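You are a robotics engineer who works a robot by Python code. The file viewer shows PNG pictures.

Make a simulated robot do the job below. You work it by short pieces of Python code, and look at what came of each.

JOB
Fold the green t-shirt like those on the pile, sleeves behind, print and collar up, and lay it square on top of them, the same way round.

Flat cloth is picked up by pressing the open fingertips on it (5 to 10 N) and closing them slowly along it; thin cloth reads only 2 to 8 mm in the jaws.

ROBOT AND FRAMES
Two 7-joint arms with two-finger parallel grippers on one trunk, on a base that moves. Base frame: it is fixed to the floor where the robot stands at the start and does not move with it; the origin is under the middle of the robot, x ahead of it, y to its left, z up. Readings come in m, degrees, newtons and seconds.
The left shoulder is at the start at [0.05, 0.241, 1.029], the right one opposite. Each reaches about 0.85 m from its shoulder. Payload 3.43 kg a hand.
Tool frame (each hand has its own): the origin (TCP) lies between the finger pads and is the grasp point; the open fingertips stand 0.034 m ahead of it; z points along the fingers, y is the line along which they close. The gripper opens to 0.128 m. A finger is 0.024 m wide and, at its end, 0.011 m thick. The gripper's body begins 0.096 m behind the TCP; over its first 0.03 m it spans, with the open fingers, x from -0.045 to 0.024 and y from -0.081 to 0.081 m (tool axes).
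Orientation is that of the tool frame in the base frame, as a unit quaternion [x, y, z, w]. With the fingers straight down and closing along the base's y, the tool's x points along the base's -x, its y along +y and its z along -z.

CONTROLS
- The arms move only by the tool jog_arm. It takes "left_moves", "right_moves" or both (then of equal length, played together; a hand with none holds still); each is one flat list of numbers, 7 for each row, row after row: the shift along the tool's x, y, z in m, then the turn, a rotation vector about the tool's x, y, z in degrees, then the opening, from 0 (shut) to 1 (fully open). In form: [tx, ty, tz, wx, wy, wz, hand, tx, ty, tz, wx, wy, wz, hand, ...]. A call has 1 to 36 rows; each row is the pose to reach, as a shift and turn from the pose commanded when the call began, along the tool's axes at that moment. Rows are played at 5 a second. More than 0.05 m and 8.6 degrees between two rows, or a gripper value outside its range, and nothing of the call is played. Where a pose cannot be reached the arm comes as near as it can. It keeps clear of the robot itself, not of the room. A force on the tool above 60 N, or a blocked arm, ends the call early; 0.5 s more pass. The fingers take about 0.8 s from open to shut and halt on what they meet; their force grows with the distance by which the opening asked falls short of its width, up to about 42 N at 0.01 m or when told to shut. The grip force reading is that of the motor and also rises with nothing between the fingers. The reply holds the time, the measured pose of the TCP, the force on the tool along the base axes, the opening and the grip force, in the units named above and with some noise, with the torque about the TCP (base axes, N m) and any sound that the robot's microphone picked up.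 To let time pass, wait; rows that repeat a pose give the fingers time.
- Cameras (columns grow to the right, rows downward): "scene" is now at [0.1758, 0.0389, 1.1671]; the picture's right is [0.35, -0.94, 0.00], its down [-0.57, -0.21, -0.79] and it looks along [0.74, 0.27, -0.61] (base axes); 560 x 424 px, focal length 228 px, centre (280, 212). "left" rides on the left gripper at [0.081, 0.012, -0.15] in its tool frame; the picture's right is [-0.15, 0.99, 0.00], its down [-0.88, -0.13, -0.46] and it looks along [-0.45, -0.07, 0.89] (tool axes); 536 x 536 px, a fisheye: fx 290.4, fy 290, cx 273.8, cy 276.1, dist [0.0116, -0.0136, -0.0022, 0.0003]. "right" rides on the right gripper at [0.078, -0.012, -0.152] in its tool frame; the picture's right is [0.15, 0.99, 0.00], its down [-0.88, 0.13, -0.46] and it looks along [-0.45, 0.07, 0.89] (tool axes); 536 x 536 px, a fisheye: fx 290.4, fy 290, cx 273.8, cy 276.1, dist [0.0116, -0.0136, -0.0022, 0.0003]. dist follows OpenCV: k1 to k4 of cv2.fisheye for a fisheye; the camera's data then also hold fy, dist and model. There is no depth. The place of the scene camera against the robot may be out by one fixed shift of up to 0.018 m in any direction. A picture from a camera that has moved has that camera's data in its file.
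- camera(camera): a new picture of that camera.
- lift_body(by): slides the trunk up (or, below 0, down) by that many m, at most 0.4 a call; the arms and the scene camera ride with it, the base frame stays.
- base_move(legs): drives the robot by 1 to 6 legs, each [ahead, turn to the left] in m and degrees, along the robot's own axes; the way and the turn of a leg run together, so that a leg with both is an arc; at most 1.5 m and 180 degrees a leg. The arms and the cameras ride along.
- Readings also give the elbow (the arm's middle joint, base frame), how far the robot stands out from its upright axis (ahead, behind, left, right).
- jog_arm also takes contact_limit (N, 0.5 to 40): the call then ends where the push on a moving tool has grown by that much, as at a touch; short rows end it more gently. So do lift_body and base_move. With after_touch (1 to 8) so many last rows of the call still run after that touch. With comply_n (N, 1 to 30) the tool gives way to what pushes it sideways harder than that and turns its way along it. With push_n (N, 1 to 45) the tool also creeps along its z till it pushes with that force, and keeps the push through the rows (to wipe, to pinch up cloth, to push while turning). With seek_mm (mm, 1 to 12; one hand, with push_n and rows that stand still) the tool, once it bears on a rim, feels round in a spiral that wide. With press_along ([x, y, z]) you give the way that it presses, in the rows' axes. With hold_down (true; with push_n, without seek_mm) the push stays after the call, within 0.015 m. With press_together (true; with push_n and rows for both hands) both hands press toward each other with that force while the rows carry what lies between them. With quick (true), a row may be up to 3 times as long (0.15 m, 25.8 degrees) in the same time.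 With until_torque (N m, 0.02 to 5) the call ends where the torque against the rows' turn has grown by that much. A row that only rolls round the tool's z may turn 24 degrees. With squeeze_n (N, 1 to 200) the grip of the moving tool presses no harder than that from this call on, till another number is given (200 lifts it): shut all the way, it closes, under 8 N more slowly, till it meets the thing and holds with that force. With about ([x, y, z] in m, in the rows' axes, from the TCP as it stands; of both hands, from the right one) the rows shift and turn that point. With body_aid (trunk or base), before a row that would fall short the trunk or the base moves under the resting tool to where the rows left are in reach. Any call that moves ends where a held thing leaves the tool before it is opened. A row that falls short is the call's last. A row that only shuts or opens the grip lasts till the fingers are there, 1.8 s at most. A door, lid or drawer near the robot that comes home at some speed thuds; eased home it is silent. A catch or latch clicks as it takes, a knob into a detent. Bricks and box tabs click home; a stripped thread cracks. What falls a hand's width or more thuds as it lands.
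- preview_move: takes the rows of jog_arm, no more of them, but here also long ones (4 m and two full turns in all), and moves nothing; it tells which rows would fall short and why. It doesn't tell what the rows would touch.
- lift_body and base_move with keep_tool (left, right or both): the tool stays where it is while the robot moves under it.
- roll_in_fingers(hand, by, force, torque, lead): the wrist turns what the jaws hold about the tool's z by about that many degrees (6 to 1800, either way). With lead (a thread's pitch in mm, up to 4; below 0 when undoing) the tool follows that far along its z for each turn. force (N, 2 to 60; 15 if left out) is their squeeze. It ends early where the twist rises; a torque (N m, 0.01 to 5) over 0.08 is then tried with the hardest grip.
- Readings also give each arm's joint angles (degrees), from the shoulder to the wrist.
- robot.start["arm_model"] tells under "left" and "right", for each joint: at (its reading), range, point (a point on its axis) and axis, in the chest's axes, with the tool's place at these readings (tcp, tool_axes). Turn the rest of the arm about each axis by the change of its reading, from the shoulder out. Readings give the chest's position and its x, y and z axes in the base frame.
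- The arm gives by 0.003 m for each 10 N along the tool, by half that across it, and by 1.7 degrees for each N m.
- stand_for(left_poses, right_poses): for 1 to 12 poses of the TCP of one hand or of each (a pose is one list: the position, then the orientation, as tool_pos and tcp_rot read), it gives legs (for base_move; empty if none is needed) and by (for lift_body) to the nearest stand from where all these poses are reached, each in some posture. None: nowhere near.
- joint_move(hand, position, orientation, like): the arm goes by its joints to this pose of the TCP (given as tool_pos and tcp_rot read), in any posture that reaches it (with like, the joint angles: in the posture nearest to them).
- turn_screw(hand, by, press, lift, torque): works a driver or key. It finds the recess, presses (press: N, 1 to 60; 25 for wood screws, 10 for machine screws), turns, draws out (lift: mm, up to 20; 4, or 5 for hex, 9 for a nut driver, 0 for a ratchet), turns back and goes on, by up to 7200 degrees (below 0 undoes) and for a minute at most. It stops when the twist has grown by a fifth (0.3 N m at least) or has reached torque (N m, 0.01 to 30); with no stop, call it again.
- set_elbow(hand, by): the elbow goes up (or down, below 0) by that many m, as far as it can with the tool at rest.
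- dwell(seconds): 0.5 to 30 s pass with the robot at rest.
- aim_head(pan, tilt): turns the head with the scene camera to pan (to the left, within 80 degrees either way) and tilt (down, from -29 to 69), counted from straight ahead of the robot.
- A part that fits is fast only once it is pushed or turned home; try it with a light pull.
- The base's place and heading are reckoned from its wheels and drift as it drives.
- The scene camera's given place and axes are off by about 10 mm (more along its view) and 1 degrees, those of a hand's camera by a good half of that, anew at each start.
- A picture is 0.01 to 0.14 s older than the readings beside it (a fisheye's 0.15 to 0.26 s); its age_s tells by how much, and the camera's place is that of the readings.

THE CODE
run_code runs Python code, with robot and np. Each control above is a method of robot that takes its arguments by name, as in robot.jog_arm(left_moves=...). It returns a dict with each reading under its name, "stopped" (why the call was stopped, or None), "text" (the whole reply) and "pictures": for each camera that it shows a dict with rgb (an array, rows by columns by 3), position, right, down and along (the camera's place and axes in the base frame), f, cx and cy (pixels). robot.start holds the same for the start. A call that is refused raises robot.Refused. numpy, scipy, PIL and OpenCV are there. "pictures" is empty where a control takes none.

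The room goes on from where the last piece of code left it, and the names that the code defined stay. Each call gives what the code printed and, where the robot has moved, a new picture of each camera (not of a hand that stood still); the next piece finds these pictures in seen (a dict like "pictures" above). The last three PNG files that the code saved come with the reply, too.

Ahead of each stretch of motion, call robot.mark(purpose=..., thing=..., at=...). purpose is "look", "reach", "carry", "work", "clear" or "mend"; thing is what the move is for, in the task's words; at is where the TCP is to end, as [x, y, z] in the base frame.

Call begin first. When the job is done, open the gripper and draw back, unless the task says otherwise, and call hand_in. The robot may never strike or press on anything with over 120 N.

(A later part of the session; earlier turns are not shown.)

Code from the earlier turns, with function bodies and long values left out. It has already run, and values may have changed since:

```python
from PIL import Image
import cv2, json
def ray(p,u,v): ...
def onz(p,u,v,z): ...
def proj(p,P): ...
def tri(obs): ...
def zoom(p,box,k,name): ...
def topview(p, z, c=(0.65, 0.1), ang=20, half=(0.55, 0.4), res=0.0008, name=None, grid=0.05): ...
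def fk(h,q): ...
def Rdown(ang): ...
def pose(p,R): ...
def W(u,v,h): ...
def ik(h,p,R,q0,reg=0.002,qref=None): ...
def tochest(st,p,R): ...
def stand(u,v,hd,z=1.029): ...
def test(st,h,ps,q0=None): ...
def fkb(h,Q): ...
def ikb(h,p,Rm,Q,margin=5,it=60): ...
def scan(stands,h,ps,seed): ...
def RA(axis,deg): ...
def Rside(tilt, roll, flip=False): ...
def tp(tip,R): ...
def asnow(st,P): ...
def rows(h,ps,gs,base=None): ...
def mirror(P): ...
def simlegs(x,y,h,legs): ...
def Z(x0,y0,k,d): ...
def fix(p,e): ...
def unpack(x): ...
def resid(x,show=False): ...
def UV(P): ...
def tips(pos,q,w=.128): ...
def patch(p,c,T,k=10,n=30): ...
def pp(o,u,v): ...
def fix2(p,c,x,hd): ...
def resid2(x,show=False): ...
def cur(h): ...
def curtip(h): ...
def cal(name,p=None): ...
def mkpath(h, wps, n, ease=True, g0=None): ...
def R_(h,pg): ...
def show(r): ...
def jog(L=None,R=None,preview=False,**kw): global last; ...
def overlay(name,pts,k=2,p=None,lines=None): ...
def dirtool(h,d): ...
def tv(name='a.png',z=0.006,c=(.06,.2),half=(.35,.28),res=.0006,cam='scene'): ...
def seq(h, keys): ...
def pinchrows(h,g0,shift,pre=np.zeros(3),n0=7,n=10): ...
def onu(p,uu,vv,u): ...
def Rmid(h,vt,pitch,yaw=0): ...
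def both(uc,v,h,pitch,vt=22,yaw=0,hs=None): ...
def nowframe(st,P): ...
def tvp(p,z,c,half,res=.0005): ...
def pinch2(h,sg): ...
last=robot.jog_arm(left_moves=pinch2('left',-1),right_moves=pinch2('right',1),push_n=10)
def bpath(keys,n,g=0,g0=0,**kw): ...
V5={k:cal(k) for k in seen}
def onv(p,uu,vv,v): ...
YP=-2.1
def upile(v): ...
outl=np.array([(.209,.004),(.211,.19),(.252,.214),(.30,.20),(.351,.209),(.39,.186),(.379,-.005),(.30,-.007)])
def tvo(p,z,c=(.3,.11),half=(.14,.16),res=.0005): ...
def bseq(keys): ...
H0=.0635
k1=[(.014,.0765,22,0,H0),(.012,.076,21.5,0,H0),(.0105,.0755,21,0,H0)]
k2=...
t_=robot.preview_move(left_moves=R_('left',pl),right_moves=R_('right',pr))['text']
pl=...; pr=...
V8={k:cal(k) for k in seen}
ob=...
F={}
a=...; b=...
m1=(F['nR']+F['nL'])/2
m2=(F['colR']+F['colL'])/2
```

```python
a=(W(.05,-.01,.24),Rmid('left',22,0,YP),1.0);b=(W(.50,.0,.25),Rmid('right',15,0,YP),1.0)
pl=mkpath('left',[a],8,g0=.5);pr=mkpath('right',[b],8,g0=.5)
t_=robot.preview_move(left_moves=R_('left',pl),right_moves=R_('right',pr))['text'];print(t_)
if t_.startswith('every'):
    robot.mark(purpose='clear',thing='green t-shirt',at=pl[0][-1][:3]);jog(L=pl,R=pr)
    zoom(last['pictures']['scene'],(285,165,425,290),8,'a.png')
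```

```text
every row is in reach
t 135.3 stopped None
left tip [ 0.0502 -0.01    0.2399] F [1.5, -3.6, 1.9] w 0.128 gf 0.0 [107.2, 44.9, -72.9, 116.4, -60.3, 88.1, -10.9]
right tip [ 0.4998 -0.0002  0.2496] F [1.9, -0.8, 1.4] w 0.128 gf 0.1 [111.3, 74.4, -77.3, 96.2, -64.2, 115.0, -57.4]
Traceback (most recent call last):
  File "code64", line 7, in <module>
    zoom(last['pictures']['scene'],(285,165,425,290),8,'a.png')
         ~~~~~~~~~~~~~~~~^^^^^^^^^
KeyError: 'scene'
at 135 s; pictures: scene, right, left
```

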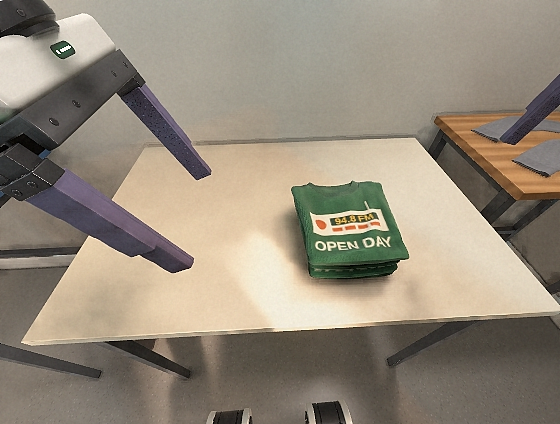

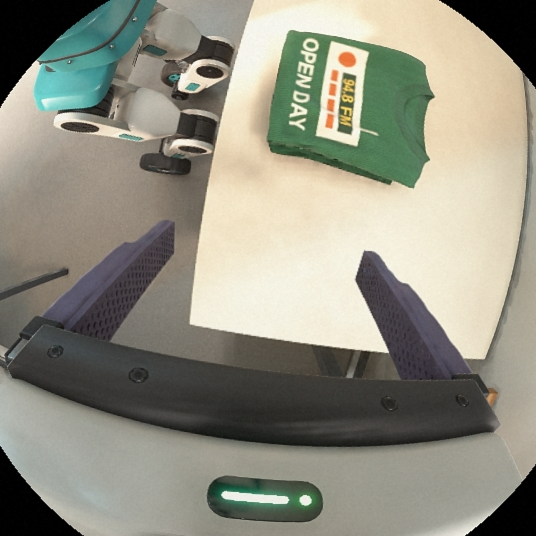

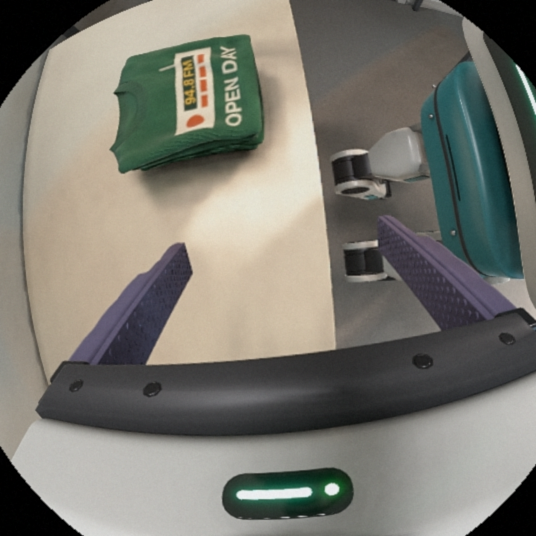

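```python
zoom(seen['left'],(100,25,280,185),6,'a.png');zoom(seen['right'],(260,20,445,200),6,'b.png')
Image.fromarray(np.hstack([cv2.resize(p['rgb'][165:295,280:420],None,fx=6,fy=6,interpolation=cv2.INTER_CUBIC) for p in(V5['scene'],seen['scene'])])).save('c.png')
```

```text
at 135 s; pictures: a.png, b.png, c.png
```

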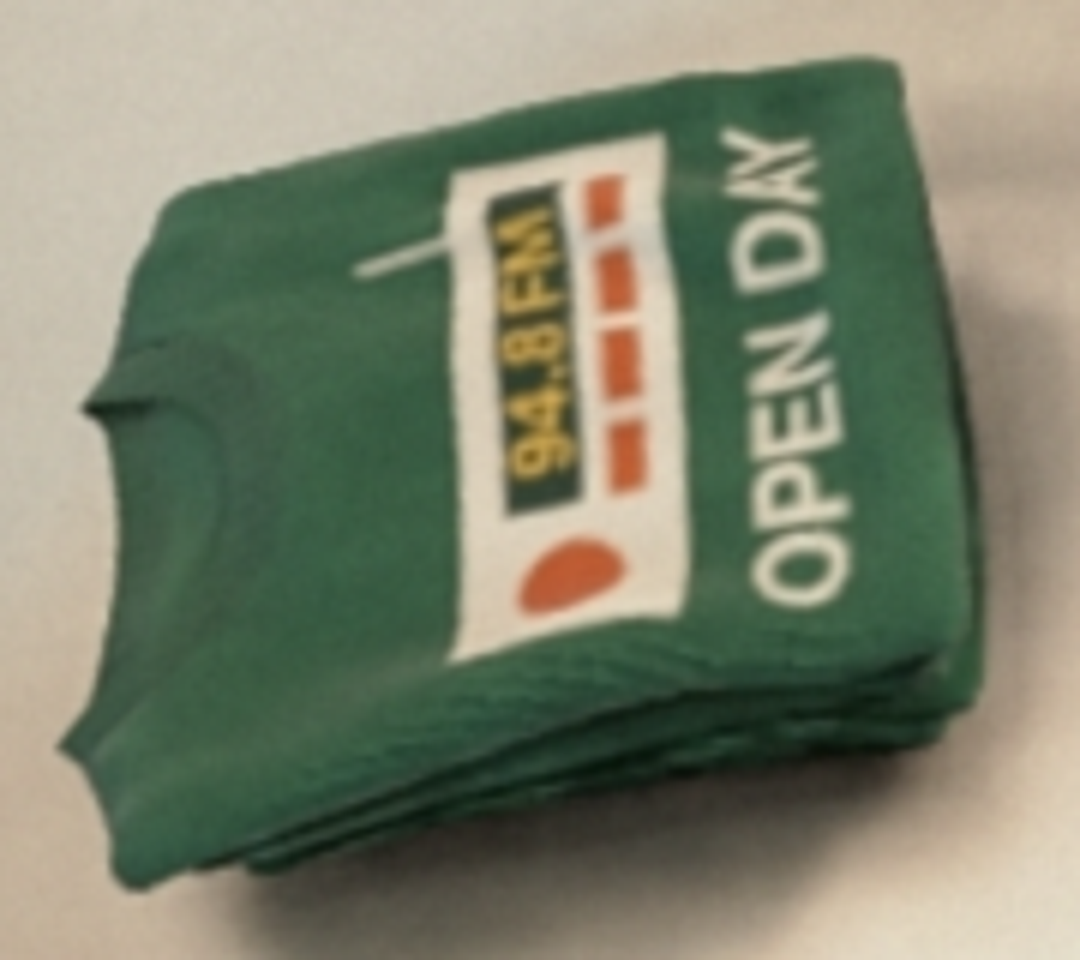

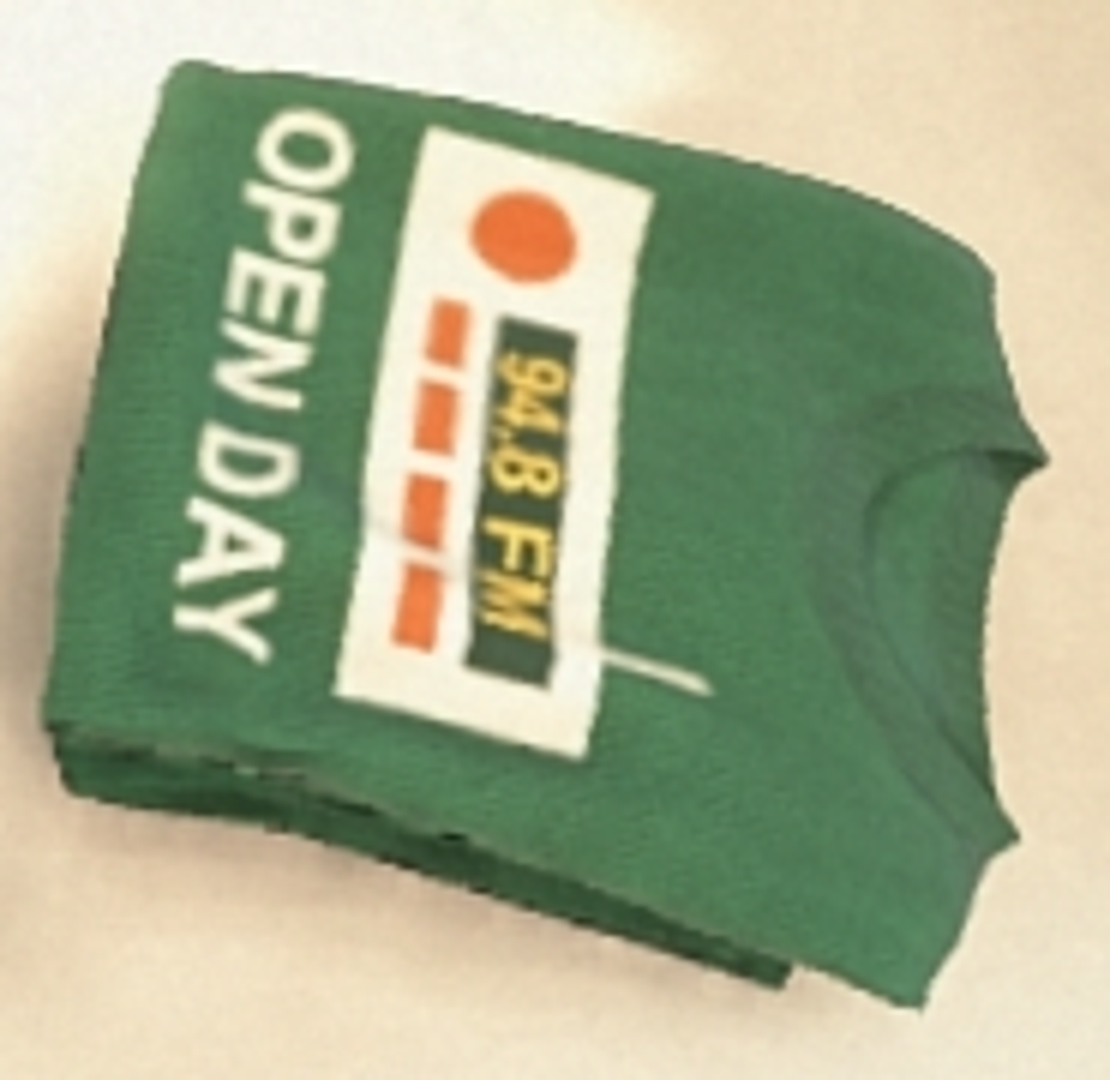

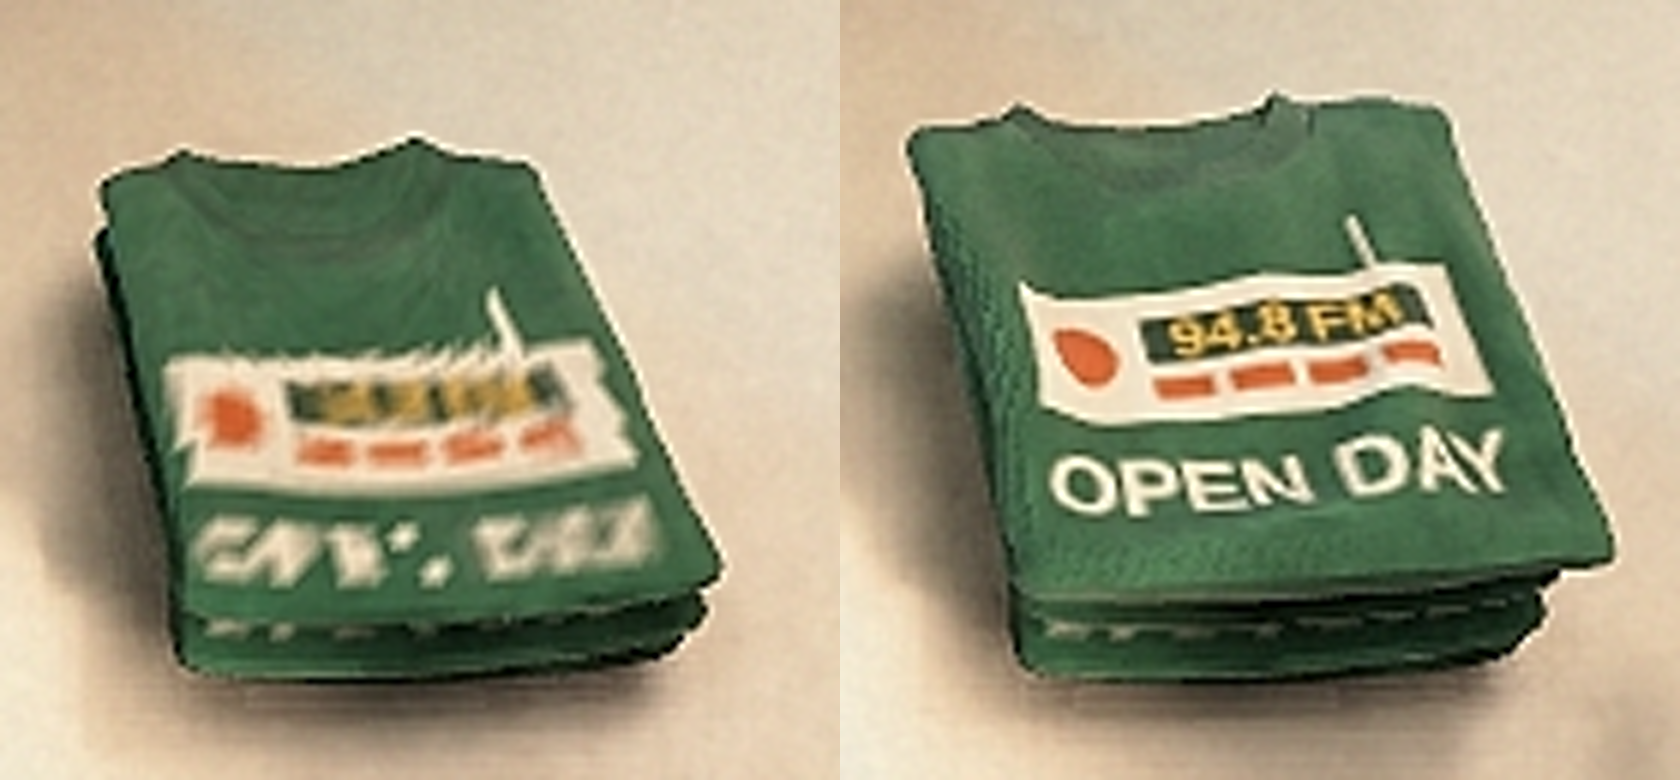

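Request:
hand_in()

```text
Handed in.
```

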